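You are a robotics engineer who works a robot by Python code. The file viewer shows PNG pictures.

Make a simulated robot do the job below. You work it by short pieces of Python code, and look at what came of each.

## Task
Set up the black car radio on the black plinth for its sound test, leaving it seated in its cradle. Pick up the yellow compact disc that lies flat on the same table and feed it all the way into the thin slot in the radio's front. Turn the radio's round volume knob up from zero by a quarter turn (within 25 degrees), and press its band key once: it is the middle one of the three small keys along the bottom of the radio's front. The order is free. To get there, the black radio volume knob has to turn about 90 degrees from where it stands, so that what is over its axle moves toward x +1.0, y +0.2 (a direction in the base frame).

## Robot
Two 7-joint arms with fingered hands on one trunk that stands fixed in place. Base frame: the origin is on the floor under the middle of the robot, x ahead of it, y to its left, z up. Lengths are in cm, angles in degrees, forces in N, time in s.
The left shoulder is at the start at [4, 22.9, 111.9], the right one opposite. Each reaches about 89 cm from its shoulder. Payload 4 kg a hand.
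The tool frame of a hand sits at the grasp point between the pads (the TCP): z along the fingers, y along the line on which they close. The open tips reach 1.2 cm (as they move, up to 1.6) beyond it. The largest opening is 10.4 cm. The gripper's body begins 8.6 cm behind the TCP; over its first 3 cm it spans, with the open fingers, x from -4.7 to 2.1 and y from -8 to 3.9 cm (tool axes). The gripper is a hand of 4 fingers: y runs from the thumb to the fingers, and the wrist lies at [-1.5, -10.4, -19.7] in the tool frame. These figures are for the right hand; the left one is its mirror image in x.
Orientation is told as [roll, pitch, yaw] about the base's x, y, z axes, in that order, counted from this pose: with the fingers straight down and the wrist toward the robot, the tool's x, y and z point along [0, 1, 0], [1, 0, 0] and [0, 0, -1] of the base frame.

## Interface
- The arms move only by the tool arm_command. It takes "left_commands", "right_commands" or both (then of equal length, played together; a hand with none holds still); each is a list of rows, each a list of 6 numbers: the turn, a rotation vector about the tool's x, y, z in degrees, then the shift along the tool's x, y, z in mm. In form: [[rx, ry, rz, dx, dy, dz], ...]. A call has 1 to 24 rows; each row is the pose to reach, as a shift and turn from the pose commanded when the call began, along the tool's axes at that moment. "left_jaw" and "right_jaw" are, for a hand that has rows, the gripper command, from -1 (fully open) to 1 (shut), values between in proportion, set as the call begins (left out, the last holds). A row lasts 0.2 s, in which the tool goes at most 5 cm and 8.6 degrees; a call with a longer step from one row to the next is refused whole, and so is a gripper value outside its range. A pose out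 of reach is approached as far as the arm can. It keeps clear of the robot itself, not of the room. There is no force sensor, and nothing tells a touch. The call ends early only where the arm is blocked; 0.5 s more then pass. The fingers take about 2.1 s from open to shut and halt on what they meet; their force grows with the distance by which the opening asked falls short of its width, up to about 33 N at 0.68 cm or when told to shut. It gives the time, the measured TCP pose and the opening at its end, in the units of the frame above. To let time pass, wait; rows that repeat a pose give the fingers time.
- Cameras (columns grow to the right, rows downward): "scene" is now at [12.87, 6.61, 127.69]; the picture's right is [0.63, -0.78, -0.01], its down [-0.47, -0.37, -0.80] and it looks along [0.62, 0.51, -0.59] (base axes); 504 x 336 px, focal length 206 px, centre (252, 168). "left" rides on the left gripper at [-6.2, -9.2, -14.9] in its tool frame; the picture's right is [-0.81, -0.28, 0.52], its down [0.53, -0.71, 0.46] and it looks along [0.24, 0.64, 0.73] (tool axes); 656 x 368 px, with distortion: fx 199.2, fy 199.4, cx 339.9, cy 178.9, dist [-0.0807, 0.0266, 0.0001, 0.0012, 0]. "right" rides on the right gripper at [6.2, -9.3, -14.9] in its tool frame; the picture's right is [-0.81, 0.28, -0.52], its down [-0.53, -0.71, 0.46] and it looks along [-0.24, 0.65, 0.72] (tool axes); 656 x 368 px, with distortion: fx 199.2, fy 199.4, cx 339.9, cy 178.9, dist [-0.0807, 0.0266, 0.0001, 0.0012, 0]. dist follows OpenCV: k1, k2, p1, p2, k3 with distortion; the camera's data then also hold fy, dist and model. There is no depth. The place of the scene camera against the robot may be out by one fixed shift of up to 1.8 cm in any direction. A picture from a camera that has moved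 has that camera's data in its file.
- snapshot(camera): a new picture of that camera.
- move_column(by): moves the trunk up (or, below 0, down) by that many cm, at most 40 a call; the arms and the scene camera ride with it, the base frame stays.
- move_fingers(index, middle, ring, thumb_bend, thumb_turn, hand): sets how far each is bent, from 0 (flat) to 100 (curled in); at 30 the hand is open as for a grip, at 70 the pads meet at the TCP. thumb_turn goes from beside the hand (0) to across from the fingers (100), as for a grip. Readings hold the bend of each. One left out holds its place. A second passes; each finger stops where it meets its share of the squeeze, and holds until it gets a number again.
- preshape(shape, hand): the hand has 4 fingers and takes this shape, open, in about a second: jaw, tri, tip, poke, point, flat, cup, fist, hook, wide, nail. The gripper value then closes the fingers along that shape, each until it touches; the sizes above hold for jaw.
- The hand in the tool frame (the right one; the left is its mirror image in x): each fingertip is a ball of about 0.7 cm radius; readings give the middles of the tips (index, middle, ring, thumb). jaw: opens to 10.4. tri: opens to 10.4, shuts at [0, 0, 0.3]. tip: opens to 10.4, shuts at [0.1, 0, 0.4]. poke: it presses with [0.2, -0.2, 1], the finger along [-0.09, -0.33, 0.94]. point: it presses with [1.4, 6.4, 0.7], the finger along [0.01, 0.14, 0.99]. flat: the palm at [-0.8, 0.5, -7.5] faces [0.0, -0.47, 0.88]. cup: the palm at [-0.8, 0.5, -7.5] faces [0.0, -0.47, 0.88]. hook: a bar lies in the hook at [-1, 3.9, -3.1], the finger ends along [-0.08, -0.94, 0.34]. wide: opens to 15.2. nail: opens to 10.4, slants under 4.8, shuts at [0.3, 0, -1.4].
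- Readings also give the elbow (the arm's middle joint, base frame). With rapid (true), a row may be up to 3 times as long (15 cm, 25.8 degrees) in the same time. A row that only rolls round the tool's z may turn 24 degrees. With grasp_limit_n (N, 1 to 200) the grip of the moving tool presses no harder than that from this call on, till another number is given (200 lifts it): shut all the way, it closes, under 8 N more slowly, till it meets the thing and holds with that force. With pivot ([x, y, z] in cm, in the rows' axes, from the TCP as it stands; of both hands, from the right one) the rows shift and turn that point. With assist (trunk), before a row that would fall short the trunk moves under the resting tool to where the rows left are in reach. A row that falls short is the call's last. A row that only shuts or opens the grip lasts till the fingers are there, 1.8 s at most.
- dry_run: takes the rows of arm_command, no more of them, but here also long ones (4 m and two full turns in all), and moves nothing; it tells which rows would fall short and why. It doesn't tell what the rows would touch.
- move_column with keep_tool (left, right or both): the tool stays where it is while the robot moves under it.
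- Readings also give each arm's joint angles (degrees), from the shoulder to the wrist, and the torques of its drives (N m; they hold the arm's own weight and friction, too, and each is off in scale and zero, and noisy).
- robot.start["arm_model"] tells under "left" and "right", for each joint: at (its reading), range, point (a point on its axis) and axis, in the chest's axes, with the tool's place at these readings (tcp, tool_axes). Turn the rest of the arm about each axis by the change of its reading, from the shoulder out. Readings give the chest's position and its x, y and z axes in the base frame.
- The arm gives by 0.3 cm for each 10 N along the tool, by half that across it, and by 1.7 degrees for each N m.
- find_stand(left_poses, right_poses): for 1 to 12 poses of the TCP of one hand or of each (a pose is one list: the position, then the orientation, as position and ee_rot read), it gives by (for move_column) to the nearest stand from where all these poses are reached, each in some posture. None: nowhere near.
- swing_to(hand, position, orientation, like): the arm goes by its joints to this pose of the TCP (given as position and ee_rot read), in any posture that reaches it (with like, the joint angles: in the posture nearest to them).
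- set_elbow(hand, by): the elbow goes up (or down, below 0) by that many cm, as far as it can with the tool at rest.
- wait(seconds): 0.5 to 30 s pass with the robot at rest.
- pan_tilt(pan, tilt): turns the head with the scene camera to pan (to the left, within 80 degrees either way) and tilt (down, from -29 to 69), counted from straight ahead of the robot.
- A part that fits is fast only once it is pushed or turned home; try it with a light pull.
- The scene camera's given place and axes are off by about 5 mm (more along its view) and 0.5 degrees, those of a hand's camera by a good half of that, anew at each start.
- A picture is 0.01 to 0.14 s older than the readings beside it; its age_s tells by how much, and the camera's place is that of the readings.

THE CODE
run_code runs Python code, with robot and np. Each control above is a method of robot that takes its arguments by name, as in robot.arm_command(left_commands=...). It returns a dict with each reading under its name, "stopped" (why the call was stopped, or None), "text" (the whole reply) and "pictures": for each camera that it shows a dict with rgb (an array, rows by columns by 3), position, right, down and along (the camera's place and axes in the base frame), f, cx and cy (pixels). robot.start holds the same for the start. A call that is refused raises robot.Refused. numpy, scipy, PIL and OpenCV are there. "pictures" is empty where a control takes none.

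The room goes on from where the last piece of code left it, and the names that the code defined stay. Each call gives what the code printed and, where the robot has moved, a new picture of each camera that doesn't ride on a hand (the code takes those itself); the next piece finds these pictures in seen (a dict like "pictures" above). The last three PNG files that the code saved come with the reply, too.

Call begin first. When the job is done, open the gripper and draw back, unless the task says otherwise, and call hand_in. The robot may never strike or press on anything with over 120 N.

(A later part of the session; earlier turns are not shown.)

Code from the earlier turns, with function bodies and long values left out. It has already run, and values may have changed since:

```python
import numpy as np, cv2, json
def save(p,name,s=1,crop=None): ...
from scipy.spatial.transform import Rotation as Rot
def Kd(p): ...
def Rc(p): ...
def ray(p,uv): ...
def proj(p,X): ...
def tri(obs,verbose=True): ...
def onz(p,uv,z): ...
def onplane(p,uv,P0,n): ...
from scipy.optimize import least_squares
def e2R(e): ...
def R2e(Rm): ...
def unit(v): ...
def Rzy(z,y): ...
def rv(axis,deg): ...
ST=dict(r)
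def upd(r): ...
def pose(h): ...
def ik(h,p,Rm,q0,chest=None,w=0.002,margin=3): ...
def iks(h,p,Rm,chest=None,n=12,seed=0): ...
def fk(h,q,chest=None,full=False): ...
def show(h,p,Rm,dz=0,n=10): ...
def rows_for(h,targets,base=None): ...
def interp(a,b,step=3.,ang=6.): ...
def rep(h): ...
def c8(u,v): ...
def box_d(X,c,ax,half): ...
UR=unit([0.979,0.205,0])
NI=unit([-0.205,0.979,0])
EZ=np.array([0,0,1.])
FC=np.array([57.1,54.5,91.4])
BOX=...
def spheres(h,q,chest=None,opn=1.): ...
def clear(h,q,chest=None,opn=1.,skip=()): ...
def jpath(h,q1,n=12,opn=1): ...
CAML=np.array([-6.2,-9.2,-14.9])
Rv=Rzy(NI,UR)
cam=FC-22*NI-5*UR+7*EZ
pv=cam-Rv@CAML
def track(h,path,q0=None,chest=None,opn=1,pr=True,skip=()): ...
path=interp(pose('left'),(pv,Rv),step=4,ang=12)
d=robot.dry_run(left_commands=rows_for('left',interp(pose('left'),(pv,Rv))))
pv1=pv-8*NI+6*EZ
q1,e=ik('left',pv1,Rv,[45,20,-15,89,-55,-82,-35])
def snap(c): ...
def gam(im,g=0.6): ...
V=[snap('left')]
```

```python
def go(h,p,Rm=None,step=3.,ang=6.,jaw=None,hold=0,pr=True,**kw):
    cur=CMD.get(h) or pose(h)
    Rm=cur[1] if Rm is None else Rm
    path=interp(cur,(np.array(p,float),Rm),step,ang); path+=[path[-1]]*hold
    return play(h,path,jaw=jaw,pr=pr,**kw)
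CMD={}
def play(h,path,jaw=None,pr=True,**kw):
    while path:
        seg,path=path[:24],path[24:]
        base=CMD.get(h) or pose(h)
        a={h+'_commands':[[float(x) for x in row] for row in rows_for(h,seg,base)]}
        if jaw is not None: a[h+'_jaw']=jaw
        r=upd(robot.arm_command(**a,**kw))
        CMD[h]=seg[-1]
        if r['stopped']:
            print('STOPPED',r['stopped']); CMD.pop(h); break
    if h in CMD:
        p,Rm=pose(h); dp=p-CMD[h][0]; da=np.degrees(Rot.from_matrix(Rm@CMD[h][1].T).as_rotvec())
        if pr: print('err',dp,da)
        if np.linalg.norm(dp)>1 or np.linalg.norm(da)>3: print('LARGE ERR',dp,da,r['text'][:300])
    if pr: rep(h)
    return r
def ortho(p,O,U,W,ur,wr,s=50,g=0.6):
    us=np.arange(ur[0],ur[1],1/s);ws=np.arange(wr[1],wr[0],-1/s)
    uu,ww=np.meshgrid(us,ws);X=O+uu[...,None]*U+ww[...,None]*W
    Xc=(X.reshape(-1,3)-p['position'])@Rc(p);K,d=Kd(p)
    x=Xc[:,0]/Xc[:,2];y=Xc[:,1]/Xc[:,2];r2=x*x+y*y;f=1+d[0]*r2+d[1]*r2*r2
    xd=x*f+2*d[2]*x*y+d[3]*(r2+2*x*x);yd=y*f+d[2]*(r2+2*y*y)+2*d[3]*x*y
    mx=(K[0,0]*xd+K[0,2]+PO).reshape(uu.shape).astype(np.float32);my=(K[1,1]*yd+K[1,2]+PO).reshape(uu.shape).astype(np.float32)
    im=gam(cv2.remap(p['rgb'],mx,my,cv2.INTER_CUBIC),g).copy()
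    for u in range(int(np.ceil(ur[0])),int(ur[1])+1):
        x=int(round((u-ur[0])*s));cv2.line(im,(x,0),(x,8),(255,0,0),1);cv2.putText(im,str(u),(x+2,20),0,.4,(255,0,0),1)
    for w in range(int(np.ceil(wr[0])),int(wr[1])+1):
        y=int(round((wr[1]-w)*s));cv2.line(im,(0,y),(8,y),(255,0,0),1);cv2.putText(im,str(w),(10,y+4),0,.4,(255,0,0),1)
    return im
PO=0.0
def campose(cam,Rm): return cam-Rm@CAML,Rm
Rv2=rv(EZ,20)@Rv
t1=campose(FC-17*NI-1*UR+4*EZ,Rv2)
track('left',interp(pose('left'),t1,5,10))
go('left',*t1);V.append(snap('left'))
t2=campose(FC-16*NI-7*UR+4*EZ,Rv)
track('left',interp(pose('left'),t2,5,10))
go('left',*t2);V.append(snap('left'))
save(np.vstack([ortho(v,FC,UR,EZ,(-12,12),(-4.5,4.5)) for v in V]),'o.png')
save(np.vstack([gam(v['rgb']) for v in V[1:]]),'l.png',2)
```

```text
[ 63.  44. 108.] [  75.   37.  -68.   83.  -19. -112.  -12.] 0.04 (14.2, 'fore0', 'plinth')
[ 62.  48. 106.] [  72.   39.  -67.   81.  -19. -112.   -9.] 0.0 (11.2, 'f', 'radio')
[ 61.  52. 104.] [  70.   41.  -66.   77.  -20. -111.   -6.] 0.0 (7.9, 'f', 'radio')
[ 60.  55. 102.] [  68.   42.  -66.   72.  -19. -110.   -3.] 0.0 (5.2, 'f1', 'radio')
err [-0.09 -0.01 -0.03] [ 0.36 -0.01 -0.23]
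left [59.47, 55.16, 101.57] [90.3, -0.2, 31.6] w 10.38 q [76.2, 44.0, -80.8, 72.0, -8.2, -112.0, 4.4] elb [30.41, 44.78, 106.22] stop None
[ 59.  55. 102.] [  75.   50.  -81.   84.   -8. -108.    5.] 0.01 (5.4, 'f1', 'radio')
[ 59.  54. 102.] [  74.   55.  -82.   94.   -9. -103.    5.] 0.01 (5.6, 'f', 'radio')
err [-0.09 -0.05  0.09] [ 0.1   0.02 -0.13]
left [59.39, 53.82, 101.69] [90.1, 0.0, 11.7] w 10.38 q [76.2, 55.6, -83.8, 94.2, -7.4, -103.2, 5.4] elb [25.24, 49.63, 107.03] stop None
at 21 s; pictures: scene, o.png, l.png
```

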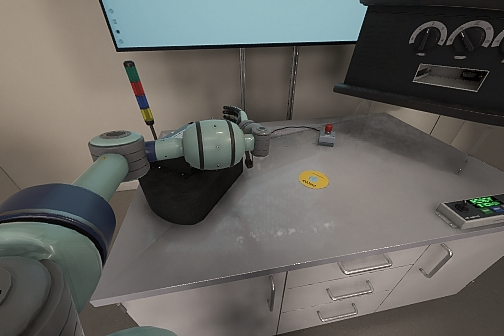

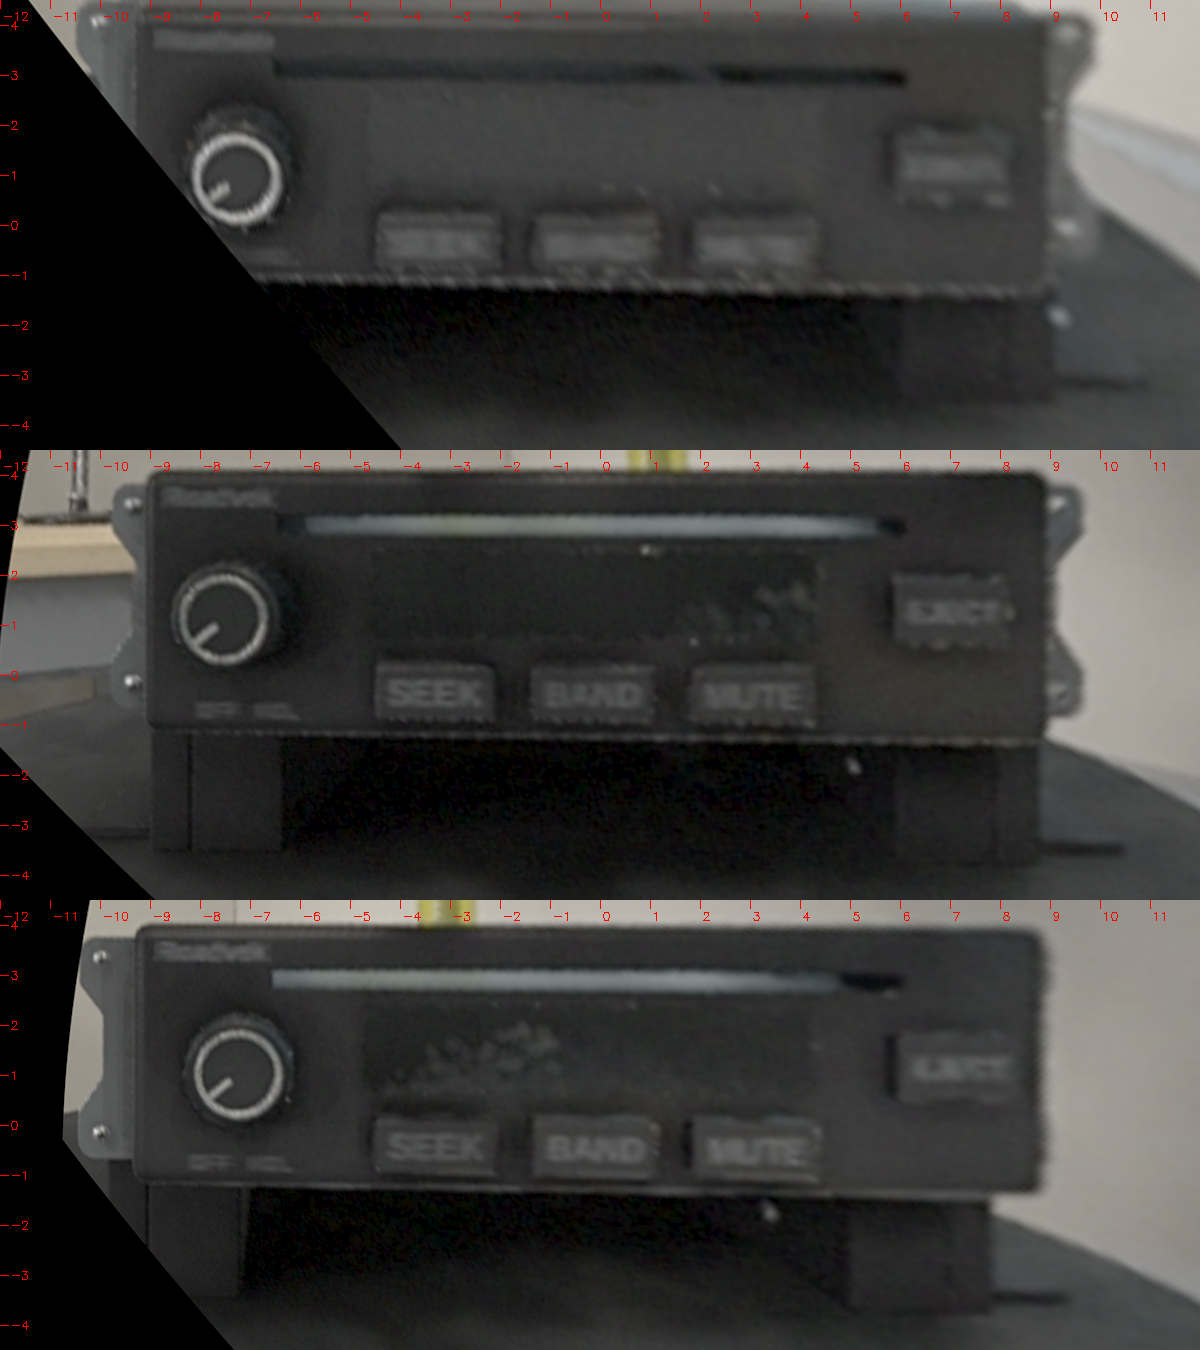

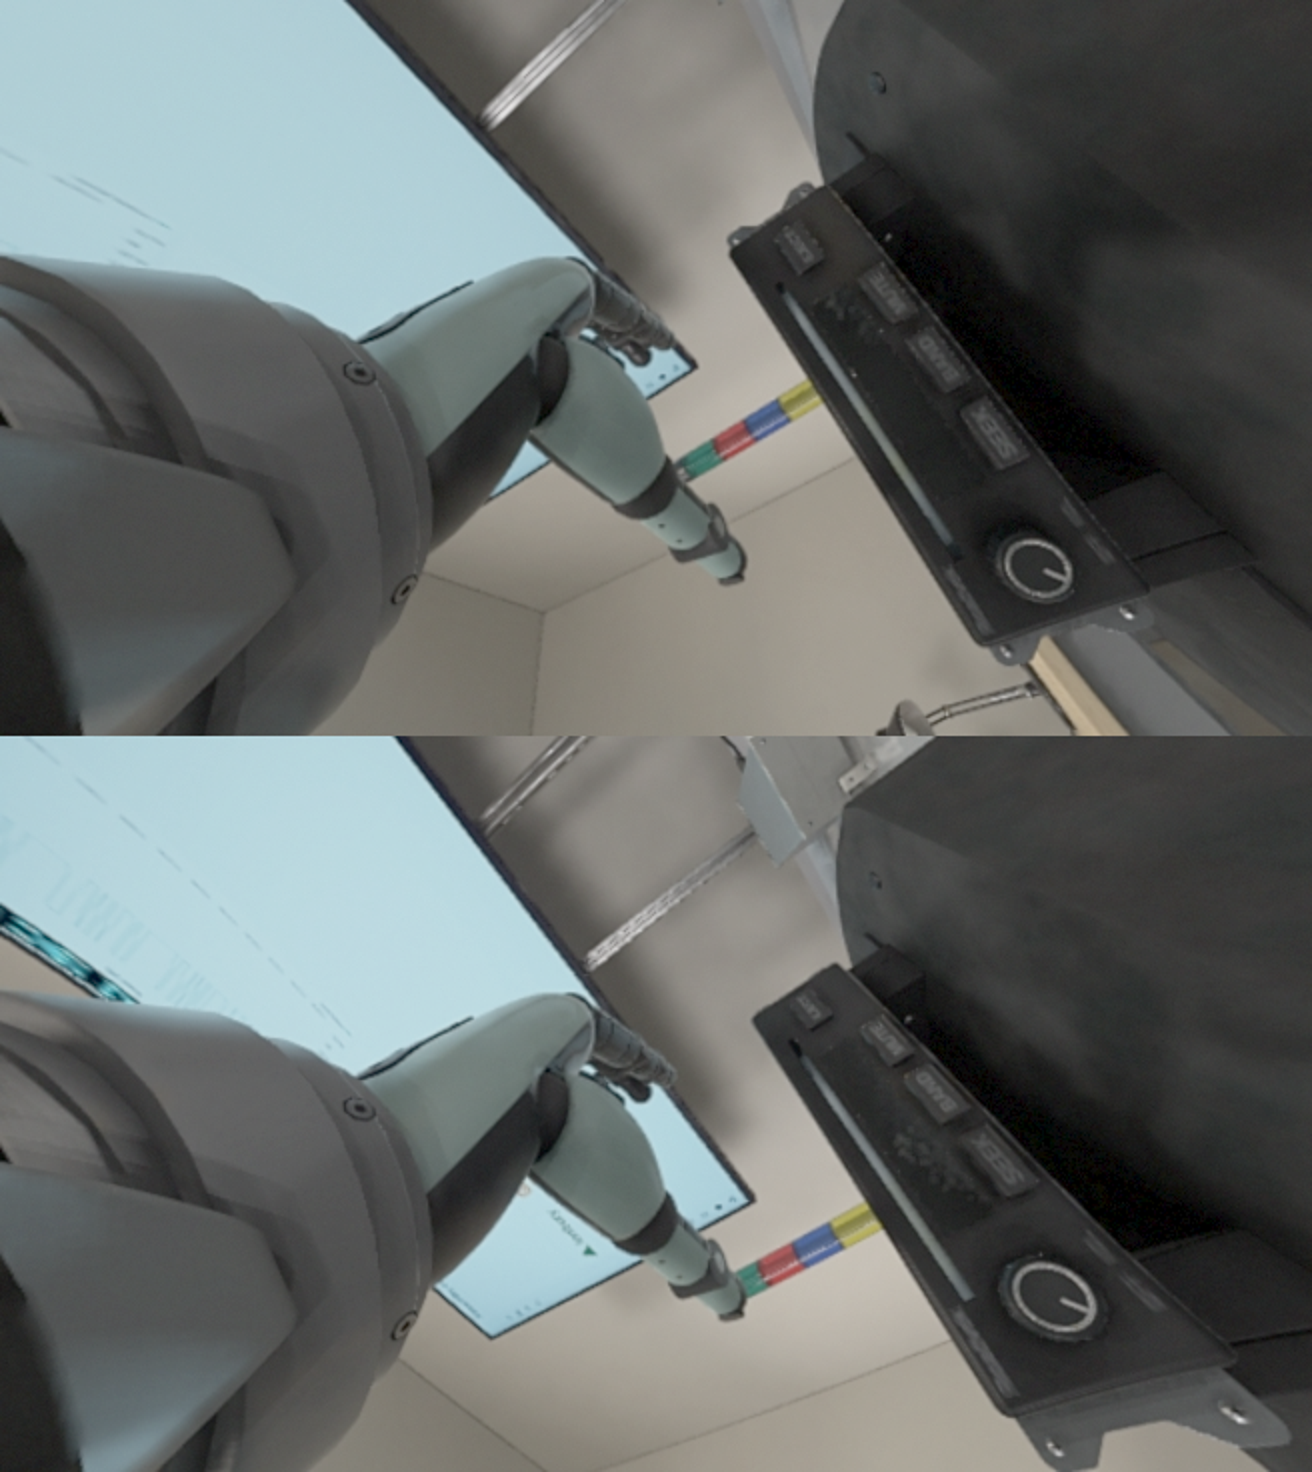

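```python
ts=[campose(FC-14*NI-11*UR+6*EZ,rv(EZ,-15)@Rv),
    campose(FC-13*NI-4*UR+14*EZ,rv(UR,-35)@Rv),
    campose(FC-17*NI+0*UR+12*EZ,rv(NI,45)@rv(UR,-25)@rv(EZ,10)@Rv)]
cur=pose('left');q=None
for t in ts:
    print('--');q=track('left',interp(cur,t,5,12),q);cur=t
```

```text
--
[ 59.  53. 103.] [ 77.  60. -84. 101.  -7. -98.   5.] 0.0 (6.7, 'f', 'radio')
[ 59.  53. 104.] [ 77.  65. -84. 107.  -7. -92.   4.] 0.0 (7.9, 'f', 'radio')
--
[ 60.  54. 103.] [ 78.  64. -80. 103.   0. -92.   7.] 0.0 (7.3, 'f', 'radio')
[ 60.  56. 103.] [ 78.  63. -77.  98.   8. -92.   9.] 0.0 (6.8, 'f', 'radio')
[ 61.  57. 102.] [ 79.  61. -73.  93.  15. -91.  10.] 0.0 (6.4, 'f', 'radio')
[ 62.  58. 102.] [ 80.  60. -70.  86.  22. -89.  11.] 0.0 (6.0, 'f', 'radio')
--
[ 61.  58. 101.] [ 82.  56. -71.  80.  25. -94.   3.] 0.01 (4.1, 'f', 'radio')
[ 61.  57. 100.] [ 84.  51. -73.  73.  27. -98.  -5.] 0.01 (2.3, 'f', 'radio')
[ 61.  57. 100.] [  85.   47.  -76.   65.   28. -101.  -13.] 0.01 (0.6, 'f', 'radio')
[61. 56. 99.] [  85.   41.  -78.   56.   29. -104.  -20.] 0.01 (-0.9, 'f', 'radio')
[61. 56. 98.] [  86.   35.  -81.   46.   30. -105.  -28.] 0.01 (-2.3, 'f', 'radio')
at 21 s; pictures: none, as the robot has not moved
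```

```python
ts[2]=campose(FC-22*NI+0*UR+13*EZ,rv(NI,30)@rv(UR,-12)@rv(EZ,15)@Rv)
cur=ts[1]
q=track('left',interp(cur,ts[2],5,12),[80,60,-70,86,22,-89,11])
for t in ts:
    go('left',*t);V.append(snap('left'))
save(np.vstack([ortho(v,FC,UR,EZ,(-12,12),(-3,6)) for v in V[3:]]),'o.png')
save(np.vstack([gam(v['rgb']) for v in V[3:]]),'l.png',2,(250,0,656,368*3))
```

```text
[ 62.  57. 102.] [ 83.  53. -73.  80.  21. -96.   3.] 0.01 (5.6, 'f', 'radio')
[ 63.  55. 103.] [  86.   47.  -77.   72.   20. -102.   -5.] 0.01 (5.3, 'f', 'radio')
[ 63.  53. 104.] [  88.   40.  -81.   64.   19. -106.  -12.] 0.01 (5.1, 'f', 'radio')
[ 64.  51. 104.] [  89.   33.  -85.   54.   18. -108.  -20.] 0.01 (5.3, 'f', 'radio')
err [-0.04 -0.01 -0.04] [ 0.28 -0.32  0.07]
left [59.17, 52.9, 103.56] [90.3, -0.3, -3.1] w 10.38 q [76.3, 64.6, -83.2, 107.3, -7.9, -92.5, 4.1] elb [21.3, 52.92, 107.9] stop None
err [ 0.13 -0.16  0.02] [-0.1  -0.02 -0.13]
left [61.75, 58.11, 101.95] [54.9, 0.0, 11.7] w 10.38 q [79.0, 60.0, -68.6, 86.2, 21.3, -89.3, 10.5] elb [23.43, 51.48, 109.33] stop None
err [-0.01 -0.16 -0.03] [ 0.22 -0.2   0.25]
left [63.5, 51.28, 104.09] [87.1, 31.7, 29.5] w 10.38 q [87.4, 32.9, -82.6, 54.4, 15.3, -108.8, -20.7] elb [34.17, 39.01, 111.13] stop None
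at 26 s; pictures: scene, o.png
```

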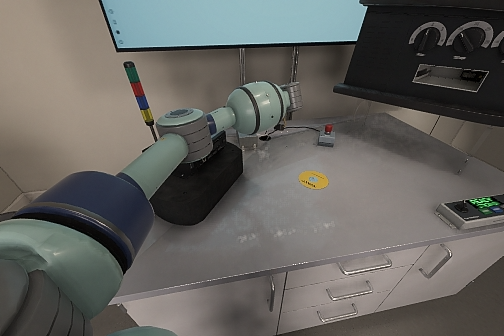

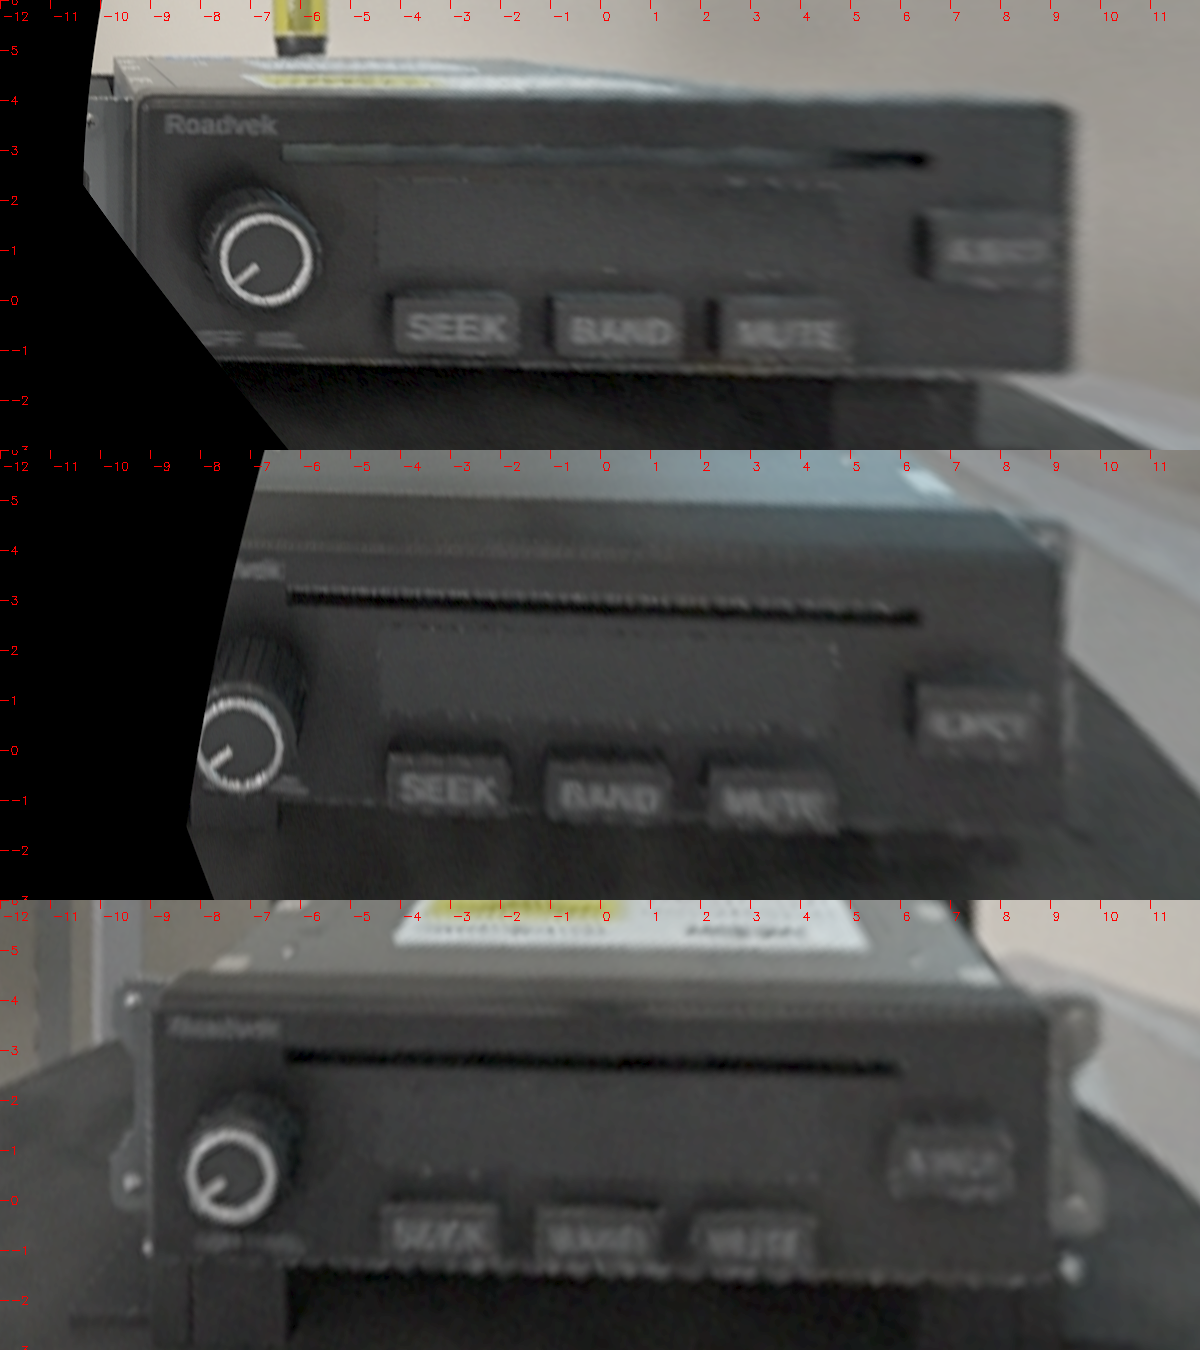

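```python
raw={0:dict(sl=(273,67),sr=(907,78),ring=(237,178),band=(597,243),seek=(440,243),mute=(757,248),ej=(955,167)),
1:dict(sl=(277,73),sr=(906,76),ring=(223,170),band=(593,244),seek=(434,243),mute=(754,247),ej=(952,162),UL=(133,55),LL=(133,232)),
2:dict(sl=(273,79),sr=(904,83),ring=(239,174),band=(596,249),seek=(436,246),mute=(757,252),ej=(960,171),UL=(100,57),LL=(100,232)),
3:dict(sl=(283,153),sr=(930,160),ring=(266,259),band=(621,331),seek=(457,328),mute=(788,334),ej=(995,251)),
4:dict(sl=(288,143),sr=(920,165),ring=(237,294),band=(611,348),seek=(449,343),mute=(775,354),ej=(980,273)),
5:dict(sl=(285,155),sr=(900,168),ring=(231,276),band=(598,340),seek=(441,335),mute=(755,345),ej=(952,263),UL=(131,99),LL=(131,282))}
OBS=[]
for i,dd in raw.items():
    top=4.5 if i<3 else 6
    for k,(x,y) in dd.items(): OBS.append((i,k,proj(V[i],FC+UR*(-12+x/50)+EZ*(top-y/50))[0]))
names=sorted({k for _,k,_ in OBS})
X0={k:tri([(V[i],uv) for i,kk,uv in OBS if kk==k]) for k in names}
def corr(p,m):
    Rm=Rc(p);q=dict(p);q['position']=p['position']+Rm@m[:3];R2=Rm@Rot.from_rotvec(np.radians(m[3:6])).as_matrix()
    q['right'],q['down'],q['along']=R2.T;return q
def res(x):
    m=x[:6];X=dict(zip(names,x[6:].reshape(-1,3)));C=[corr(v,m) for v in V]
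    return np.r_[np.concatenate([(proj(C[i],X[k])[0]-uv)/0.4 for i,k,uv in OBS]),m[:3]/0.25,m[3:]/0.3]
s=least_squares(res,np.r_[np.zeros(6),np.concatenate([X0[k] for k in names])])
print('mount',s.x[:6],'rms',np.sqrt(np.mean((s.fun[:-6]*.4)**2)))
XB=dict(zip(names,s.x[6:].reshape(-1,3)))
for k in names: print(k,XB[k],(XB[k]-FC)@np.array([UR,NI,EZ]).T,(X0[k]-FC)@np.array([UR,NI,EZ]).T)
for i in range(6): print(i,np.mean([s.fun[2*j:2*j+2]*.4 for j,o in enumerate(OBS) if o[0]==i],0))
```

```text
X [46.7  54.21 90.77] res px [[1.3, 0.1], [-2.6, -2.8], [0.5, 0.9]]
X [46.67 54.26 94.69] res px [[0.9, 0.0], [-1.5, -2.0], [0.5, 0.8]]
X [57.1  53.92 91.11] res px [[1.4, -1.1], [0.1, -1.0], [-2.3, -1.8], [-0.1, 1.1], [1.3, 1.8], [0.1, 1.4]]
X [63.89 55.18 92.7 ] res px [[1.2, -0.5], [0.1, -1.3], [-2.0, -0.9], [0.1, 0.9], [1.0, 1.2], [-0.4, 1.0]]
X [60.14 54.47 91.08] res px [[1.2, -0.7], [0.1, -0.8], [-2.1, -1.6], [0.3, 0.9], [1.2, 1.4], [-0.3, 1.3]]
X [50.39 51.96 92.65] res px [[0.6, -1.7], [-0.0, -0.9], [-2.6, -2.3], [1.2, 1.7], [4.2, 3.1], [0.4, 1.6]]
X [54.07 53.36 91.12] res px [[1.2, -0.9], [-0.0, -1.1], [-2.4, -2.4], [-0.1, 1.0], [1.7, 2.2], [0.4, 1.3]]
X [50.8  53.3  94.37] res px [[0.1, -2.0], [0.1, -1.5], [-2.3, -1.6], [0.6, 2.3], [3.7, 3.2], [0.3, 1.5]]
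X [63.02 55.35 94.35] res px [[1.0, -0.3], [0.4, -0.4], [-1.7, -0.8], [0.1, 1.1], [1.5, 0.9], [-1.1, 0.6]]
mount [ 0.18  0.2  -1.15  0.33 -0.12 -0.22] rms 0.8948728806680307
LL [45.61 54.31 90.15] [-11.29   2.17  -1.25] [-10.24   1.85  -0.63]
UL [45.59 54.33 94.29] [-11.3    2.19   2.89] [-10.26   1.91   3.29]
band [56.56 53.76 90.52] [-0.68 -0.62 -0.88] [-0.12 -0.57 -0.29]
ej [63.65 55.02 92.19] [ 6.52 -0.83  0.79] [ 6.78 -0.73  1.3 ]
mute [59.74 54.33 90.49] [ 2.55 -0.71 -0.91] [ 2.97 -0.65 -0.32]
ring [49.59 51.63 92.17] [-7.94 -1.27  0.77] [-7.09 -1.11  1.25]
seek [53.39 53.16 90.54] [-3.9  -0.55 -0.86] [-3.2  -0.49 -0.28]
sl [50.02 53.07 93.93] [-7.23  0.06  2.53] [-6.41  0.11  2.97]
sr [62.77 55.24 93.91] [ 5.7  -0.44  2.51] [ 5.97 -0.38  2.95]
0 [-0.41 -0.59]
1 [ 0.8  -0.16]
2 [-1.05 -1.27]
3 [-0.11  0.62]
4 [0.29 1.4 ]
5 [0.36 0.29]
at 26 s; pictures: none, as the robot has not moved
```

```python
r=upd(robot.wait(seconds=1));rep('left')
v=snap('left');print(v['position'],V[5]['position'],v['along']*100,V[5]['along']*100,v['age_s'],V[5]['age_s'])
a=cv2.cvtColor(v['rgb'],cv2.COLOR_RGB2GRAY).astype(np.float32);b=cv2.cvtColor(V[5]['rgb'],cv2.COLOR_RGB2GRAY).astype(np.float32)
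print(cv2.phaseCorrelate(a[100:330,400:600],b[100:330,400:600]))
v2=snap('left');print(np.abs(v2['rgb'].astype(int)-v['rgb']).mean(),v2['position'])
```

```text
left [63.51, 51.25, 104.09] [87.0, 31.9, 29.3] w 10.38 q [87.4, 32.9, -82.6, 54.4, 15.3, -108.7, -20.7] elb [34.17, 39.01, 111.13] stop None
[ 61.67  32.85 104.45] [ 61.67  32.88 104.45] [ 21.07  96.34 -16.55] [ 21.    96.36 -16.56] 0.09 0.12
((-0.10360921597246886, -0.6166109502777744), 1.04344296058019)
8.053425459526334 [ 61.67  32.85 104.45]
at 27 s; pictures: scene
```

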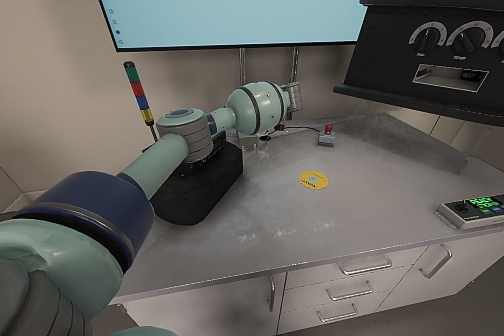

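```python
def look(c='left',t=0.8):
    upd(robot.wait(seconds=t)); p=snap(c); p['st']=dict(ST); return p
Vold=V;V=[look()]
ts2=[campose(FC-16*NI-7*UR+13*EZ,rv(UR,-30)@Rv),campose(FC-14*NI-11*UR+6*EZ,rv(EZ,-15)@Rv),t2,t1,campose(FC-17*NI+3*UR+7*EZ,rv(EZ,30)@Rv)]
cur=pose('left');q=None
for t in ts2:
    q=track('left',interp(cur,t,10,20),q);cur=t
for t in ts2:
    go('left',*t,pr=False);V.append(look())
for v in V:
    st=v['st'];p,Rm=fk('left',st['left_joint angles']);print(p-st['left_position'],np.degrees(Rot.from_matrix(Rm@e2R(st['left_ee_rot']).T).as_rotvec()),st['chest position'],st['chest axes'][2])
save(np.vstack([ortho(v,FC,UR,EZ,(-12,12),(-3,6)) for v in V[:3]]),'o1.png')
save(np.vstack([ortho(v,FC,UR,EZ,(-12,12),(-3,6)) for v in V[3:]]),'o2.png')
```

```text
[ 62.  52. 103.] [  85.   42.  -78.   71.   16. -108.  -10.] 0.01 (5.3, 'f', 'radio')
[ 61.  54. 103.] [  82.   51.  -73.   84.   17. -104.    1.] 0.01 (5.7, 'f', 'radio')
[ 59.  55. 102.] [ 78.  60. -69.  96.  17. -98.  12.] 0.01 (6.2, 'f', 'radio')
[ 59.  54. 103.] [ 76.  62. -76. 103.   5. -96.   8.] 0.01 (7.0, 'f', 'radio')
[ 59.  53. 104.] [ 75.  65. -82. 107.  -8. -92.   4.] 0.01 (7.9, 'f', 'radio')
[ 59.  54. 102.] [  74.   55.  -82.   94.   -9. -103.    5.] 0.01 (5.6, 'f', 'radio')
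[ 60.  55. 102.] [  75.   44.  -79.   72.   -9. -112.    3.] 0.02 (5.2, 'f1', 'radio')
[ 60.  56. 105.] [  78.   35.  -73.   54.  -14. -112.   -1.] 0.02 (8.2, 'f1', 'radio')
[0.03 0.02 0.37] [ 0.05 -0.2   0.02] [1.49, 0.17, 111.97] [0.0135, 0.0, 0.9999]
[ 0.09 -0.11  0.16] [-0.05  0.01  0.01] [1.48, -0.03, 112.25] [0.0135, 0.0, 0.9999]
[ 0.07 -0.02  0.19] [-0.03 -0.16  0.06] [1.46, -0.03, 112.28] [0.0133, 0.0, 0.9999]
[-0.07  0.03  0.13] [0.11 0.21 0.01] [1.46, -0.03, 112.28] [0.0133, 0.0, 0.9999]
[ 0.06 -0.03  0.17] [-0.07 -0.17  0.08] [1.48, -0.03, 112.28] [0.0134, 0.0, 0.9999]
[ 0.   -0.    0.13] [ 0.03  0.03 -0.06] [1.49, -0.04, 112.28] [0.0135, -0.0001, 0.9999]
at 39 s; pictures: scene, o1.png, o2.png
```

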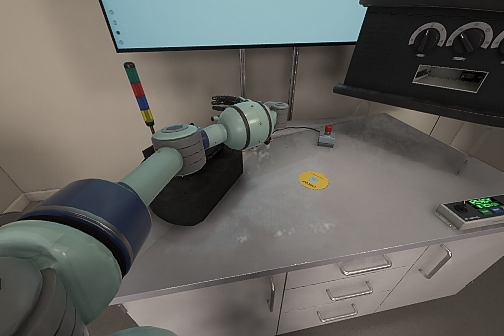

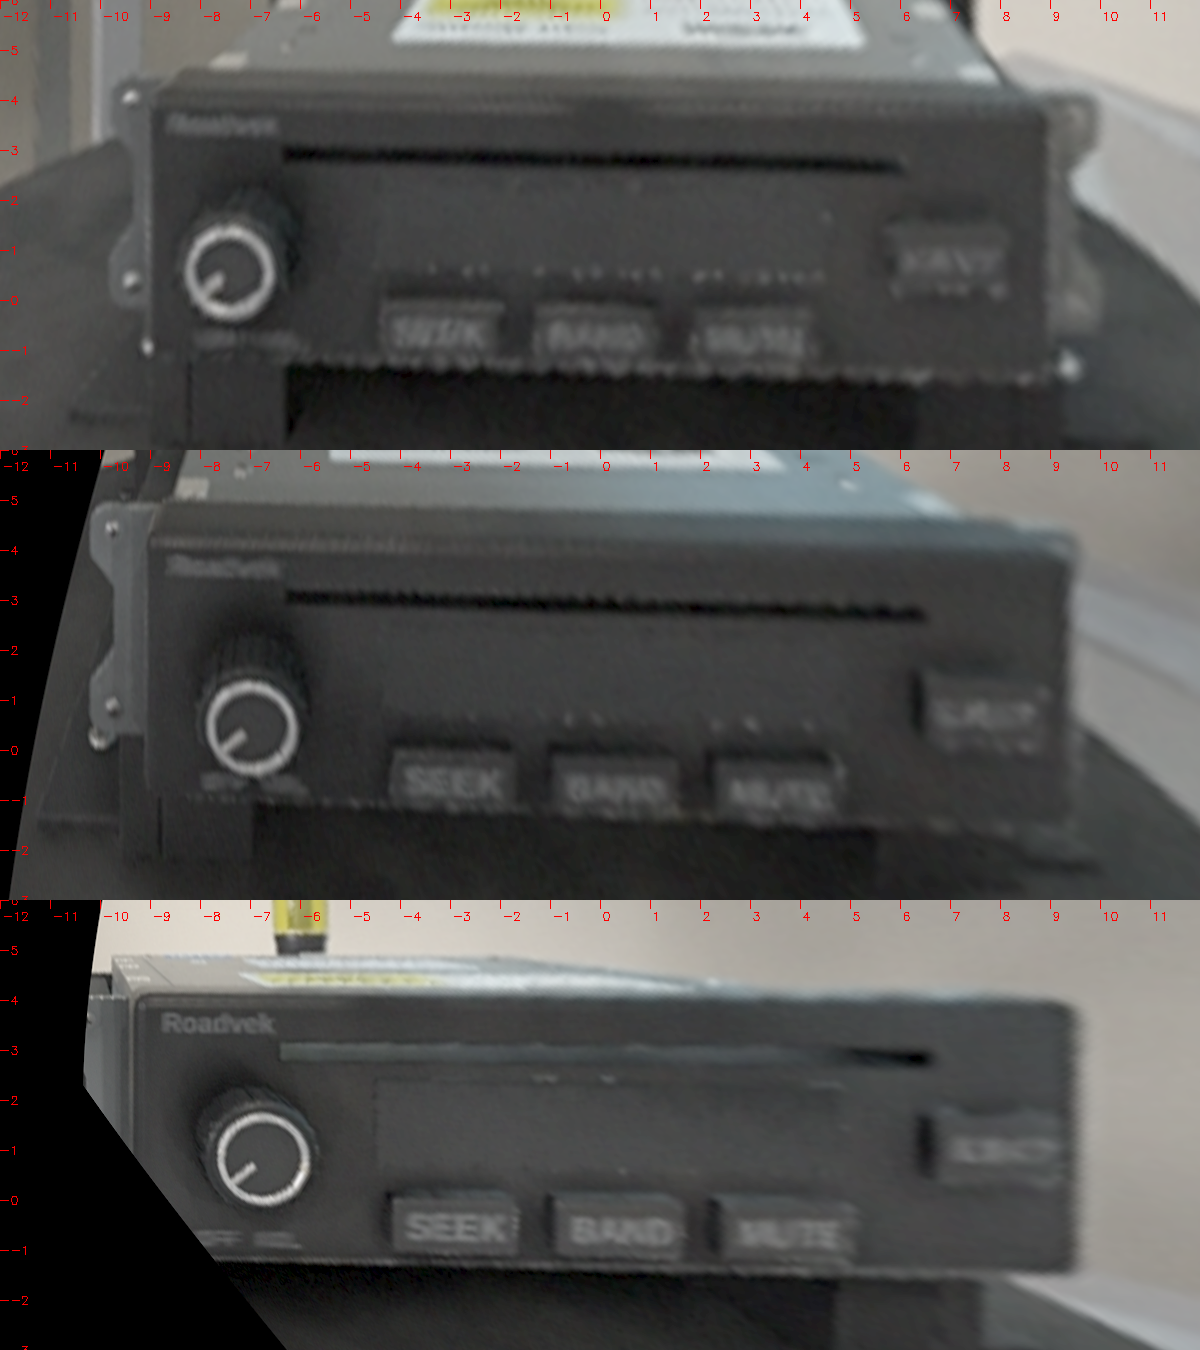

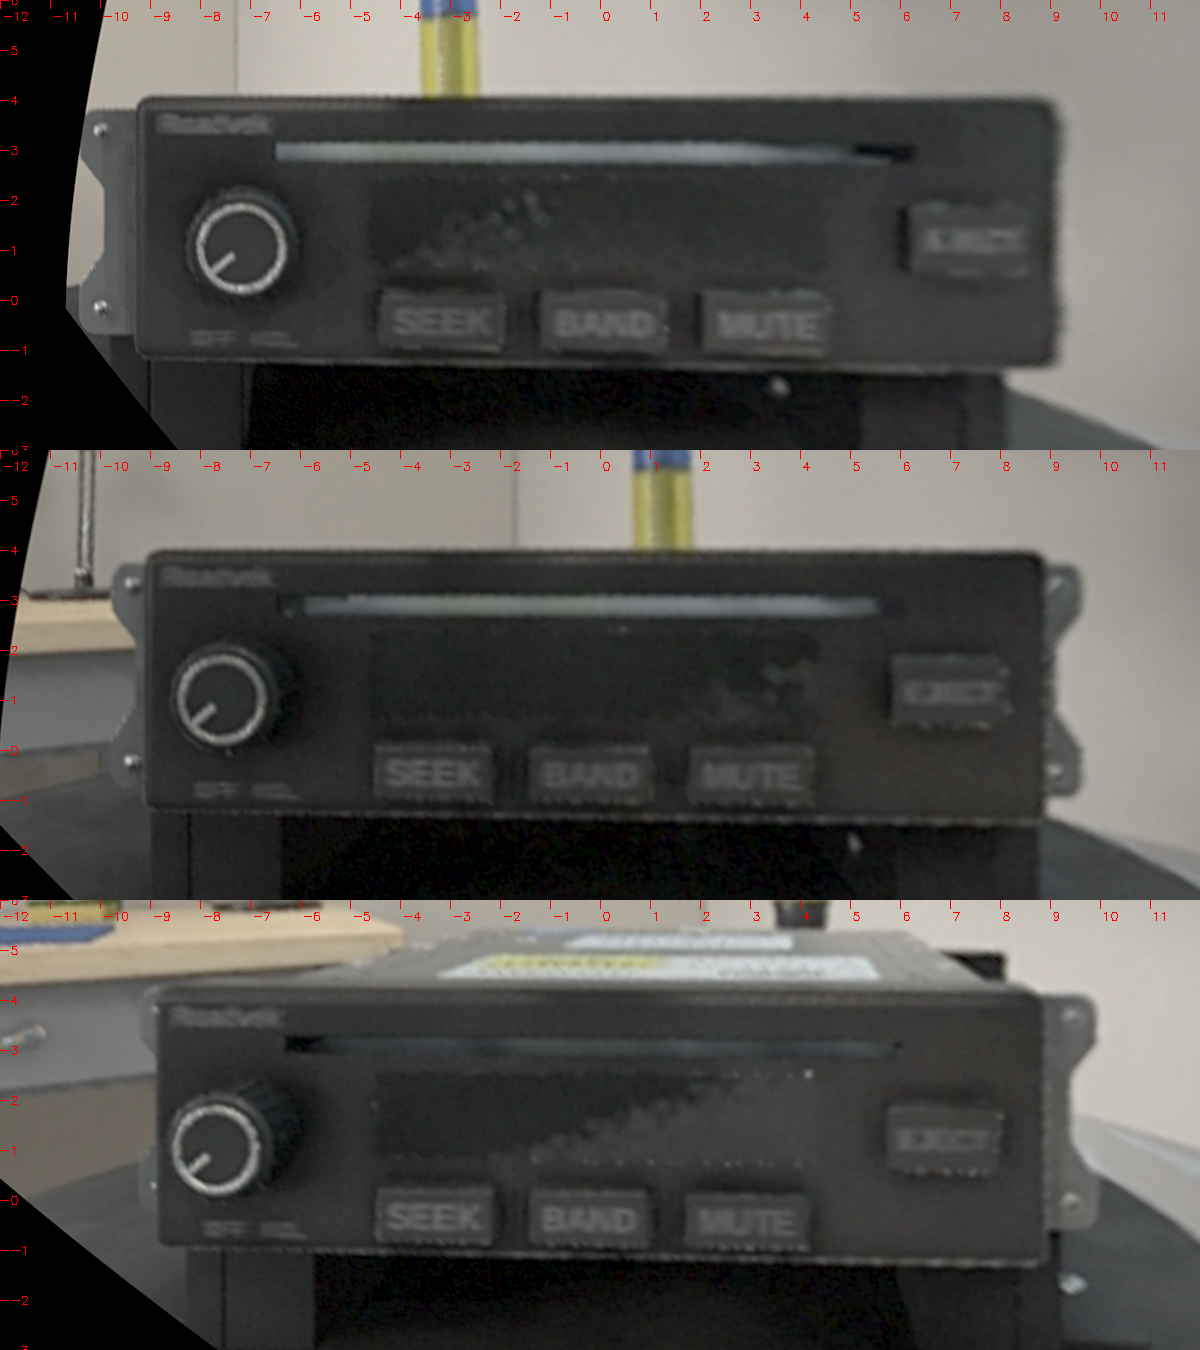

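```python
raw={0:dict(sl=(284,153),sr=(905,166),ring=(230,272),band=(596,336),seek=(440,332),mute=(755,341),ej=(950,261),UL=(130,97),LL=(131,280),logo=(223,125)),
1:dict(sl=(286,145),sr=(925,164),ring=(252,277),band=(616,337),seek=(453,332),mute=(781,345),ej=(985,264),UL=(112,78),LL=(113,257),logo=(224,117)),
2:dict(sl=(280,151),sr=(933,159),ring=(263,258),band=(621,330),seek=(456,327),mute=(789,334),ej=(1000,250),logo=(218,123)),
3:dict(sl=(276,151),sr=(914,154),ring=(242,247),band=(604,324),seek=(442,321),mute=(767,326),ej=(974,240),UL=(101,130),LL=(101,307),logo=(215,124)),
4:dict(sl=(277,154),sr=(905,158),ring=(221,250),band=(591,325),seek=(433,323),mute=(752,327),ej=(951,243),UL=(131,133),LL=(131,312),logo=(217,127)),
5:dict(sl=(286,144),sr=(904,148),ring=(216,249),band=(589,320),seek=(433,317),mute=(747,323),ej=(944,241),logo=(228,117))}
OBS=[]
for i,dd in raw.items():
    for k,(x,y) in dd.items(): OBS.append((i,k,proj(V[i],FC+UR*(-12+x/50)+EZ*(6-y/50))[0]))
names=sorted({k for _,k,_ in OBS})
X0={k:tri([(V[i],uv) for i,kk,uv in OBS if kk==k],False) for k in names}
nv=len(V)
def res(x):
    m=x[:6];pv_=x[6:6+6*nv].reshape(nv,6);X=dict(zip(names,x[6+6*nv:].reshape(-1,3)));C=[corr(v,m+pv_[i]) for i,v in enumerate(V)]
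    return np.r_[np.concatenate([(proj(C[i],X[k])[0]-uv)/0.3 for i,k,uv in OBS]),m[:3]/0.2,m[3:]/0.25,(pv_/[.05,.05,.05,.13,.13,.13]).ravel()]
s=least_squares(res,np.r_[np.zeros(6+6*nv),np.concatenate([X0[k] for k in names])])
print('mount',s.x[:6],'rms',np.sqrt(np.mean((s.fun[:2*len(OBS)]*.3)**2)));print(s.x[6:6+6*nv].reshape(nv,6))
XB=dict(zip(names,s.x[6+6*nv:].reshape(-1,3)))
for k in names: print(k,XB[k],(XB[k]-FC)@np.array([UR,NI,EZ]).T,(X0[k]-FC)@np.array([UR,NI,EZ]).T)
MOUNT=s.x[:6].copy();VC=[corr(v,MOUNT+s.x[6+6*i:12+6*i]) for i,v in enumerate(V)]
save(np.hstack([ortho(VC[i],FC+EZ*4,UR,NI,(-11,11),(-2,19),s=25,g=.8) for i in(0,1,5)]),'o1.png')
```

```text
mount [ 0.06  0.   -0.13 -0.23  0.01  0.07] rms 0.14499078803181883
[[ 0.01  0.01 -0.02  0.03  0.    0.01]
 [ 0.05  0.03 -0.02 -0.14  0.14  0.06]
 [-0.02  0.03 -0.02 -0.04 -0.03 -0.01]
 [-0.02 -0.03  0.03  0.05 -0.11 -0.02]
 [-0.06 -0.01  0.06  0.02 -0.12 -0.05]
 [ 0.04 -0.04 -0.04  0.01  0.11  0.03]]
LL [46.5  54.27 90.7 ] [-10.42   1.95  -0.7 ] [-10.22   1.9   -0.65]
UL [46.48 54.29 94.7 ] [-10.43   1.97   3.3 ] [-10.24   1.95   3.31]
band [56.97 53.85 91.07] [-0.26 -0.61 -0.33] [-0.11 -0.61 -0.27]
ej [63.71 54.95 92.73] [ 6.56 -0.92  1.33] [ 6.69 -0.94  1.38]
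logo [49.44 53.05 94.88] [-7.8   0.15  3.48] [-7.62  0.18  3.51]
mute [60.01 54.36 91.07] [ 2.82 -0.73 -0.33] [ 2.96 -0.75 -0.28]
ring [50.23 51.95 92.6 ] [-7.24 -1.09  1.2 ] [-7.07 -1.08  1.25]
seek [53.93 53.34 91.07] [-3.34 -0.48 -0.33] [-3.18 -0.48 -0.28]
sl [50.66 53.25 94.34] [-6.56  0.09  2.94] [-6.38  0.11  2.98]
sr [62.93 55.28 94.33] [ 5.87 -0.43  2.93] [ 5.98 -0.47  2.98]
at 39 s; pictures: o1.png
```

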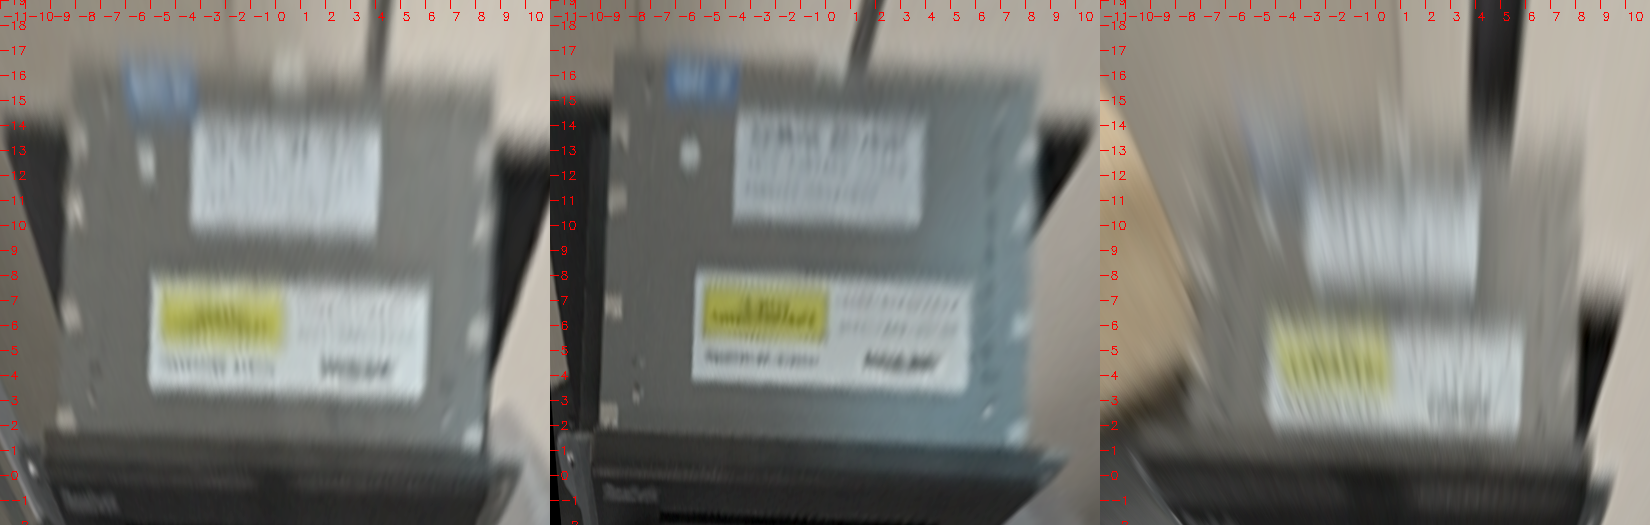

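```python
UR=unit([0.9864,0.1645,0]);NI=np.cross(EZ,UR);SC=(XB['sl']+XB['sr'])/2
RA=np.array([UR,NI,EZ]).T
def W(u,n,w): return SC+RA@np.array([u,n,w],float)
def Lc(X): return (np.array(X)-SC)@RA
for k in names: print(k,Lc(XB[k]))
BOX['radio']=(W(0,9,-3.9),RA,np.array([9.2,9,5.1]))
Rv=Rzy(NI,UR)
go('left',W(0,-14,10),Rv)
def tips(h='left'): return np.array(ST[h+'_fingertips'])
r=upd(robot.preshape(shape='poke',hand='left'));print(tips(),ST['left_bend']);a=look(t=0.5)
r=upd(robot.preshape(shape='tip',hand='left'));print(tips(),ST['left_bend'],ST['left_width'])
ims=[a['rgb'],look(t=.5)['rgb']]
for j in(0.3,0.55,1):
    go('left',CMD['left'][0],jaw=j,hold=6,pr=False);print(j,tips(),ST['left_bend'],ST['left_width']);ims.append(look(t=.5)['rgb'])
save(np.hstack([gam(i[100:330,260:460]) for i in ims]),'l.png',1.8)
save(np.vstack([ortho(VC[3],SC-1.2*NI,UR,EZ,(-10,-3),(-4.5,1),s=100),ortho(VC[3],SC,UR,EZ,(-10,-3),(-4.5,1),s=100)]),'o1.png')
```

```text
LL [-10.15   1.7   -3.63]
UL [-10.17   1.72   0.36]
band [ 0.11 -0.43 -3.26]
ej [ 6.93 -0.47 -1.61]
logo [-7.46  0.01  0.54]
mute [ 3.18 -0.44 -3.27]
ring [-6.85 -1.2  -1.73]
seek [-2.98 -0.44 -3.26]
sl [-6.22  0.    0.  ]
sr [ 6.22 -0.   -0.  ]
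err [ 0.22 -0.02 -0.03] [ 0.28  0.15 -0.07]
left [59.32, 40.44, 104.3] [90.3, 0.1, 9.4] w 10.38 q [66.8, 40.4, -67.4, 99.8, -21.7, -116.5, -10.6] elb [30.21, 43.16, 102.12] stop None
[[-0.31 -0.35  0.13]
 [ 0.9  -0.4  -4.3 ]
 [ 2.53 -0.67 -5.19]
 [-1.46  0.39 -3.68]] [72.0, 90.0, 93.0, 100.0, 86.0]
[[ 0.    5.72  0.33]
 [ 0.89 -0.27 -4.74]
 [ 2.54 -0.76 -5.5 ]
 [ 0.05 -5.66  0.26]] [31.0, 93.0, 95.0, 33.0, 98.0] 9.81
0.3 [[ 0.    2.54  0.35]
 [ 0.93 -0.38 -4.75]
 [ 2.52 -0.67 -5.57]
 [ 0.01 -2.77  0.23]] [55.0, 93.0, 95.0, 56.0, 100.0] 3.65
0.55 [[ 0.05  1.72  0.48]
 [ 0.93 -0.38 -4.75]
 [ 2.49 -0.69 -5.52]
 [-0.04 -1.97  0.3 ]] [61.0, 93.0, 95.0, 62.0, 100.0] 2.14
1 [[-0.32 -0.73 -0.02]
 [ 0.92 -0.39 -4.88]
 [ 2.49 -0.69 -5.67]
 [ 0.74  0.25  0.14]] [73.0, 94.0, 96.0, 70.0, 100.0] 0.01
at 54 s; pictures: scene, l.png, o1.png
```

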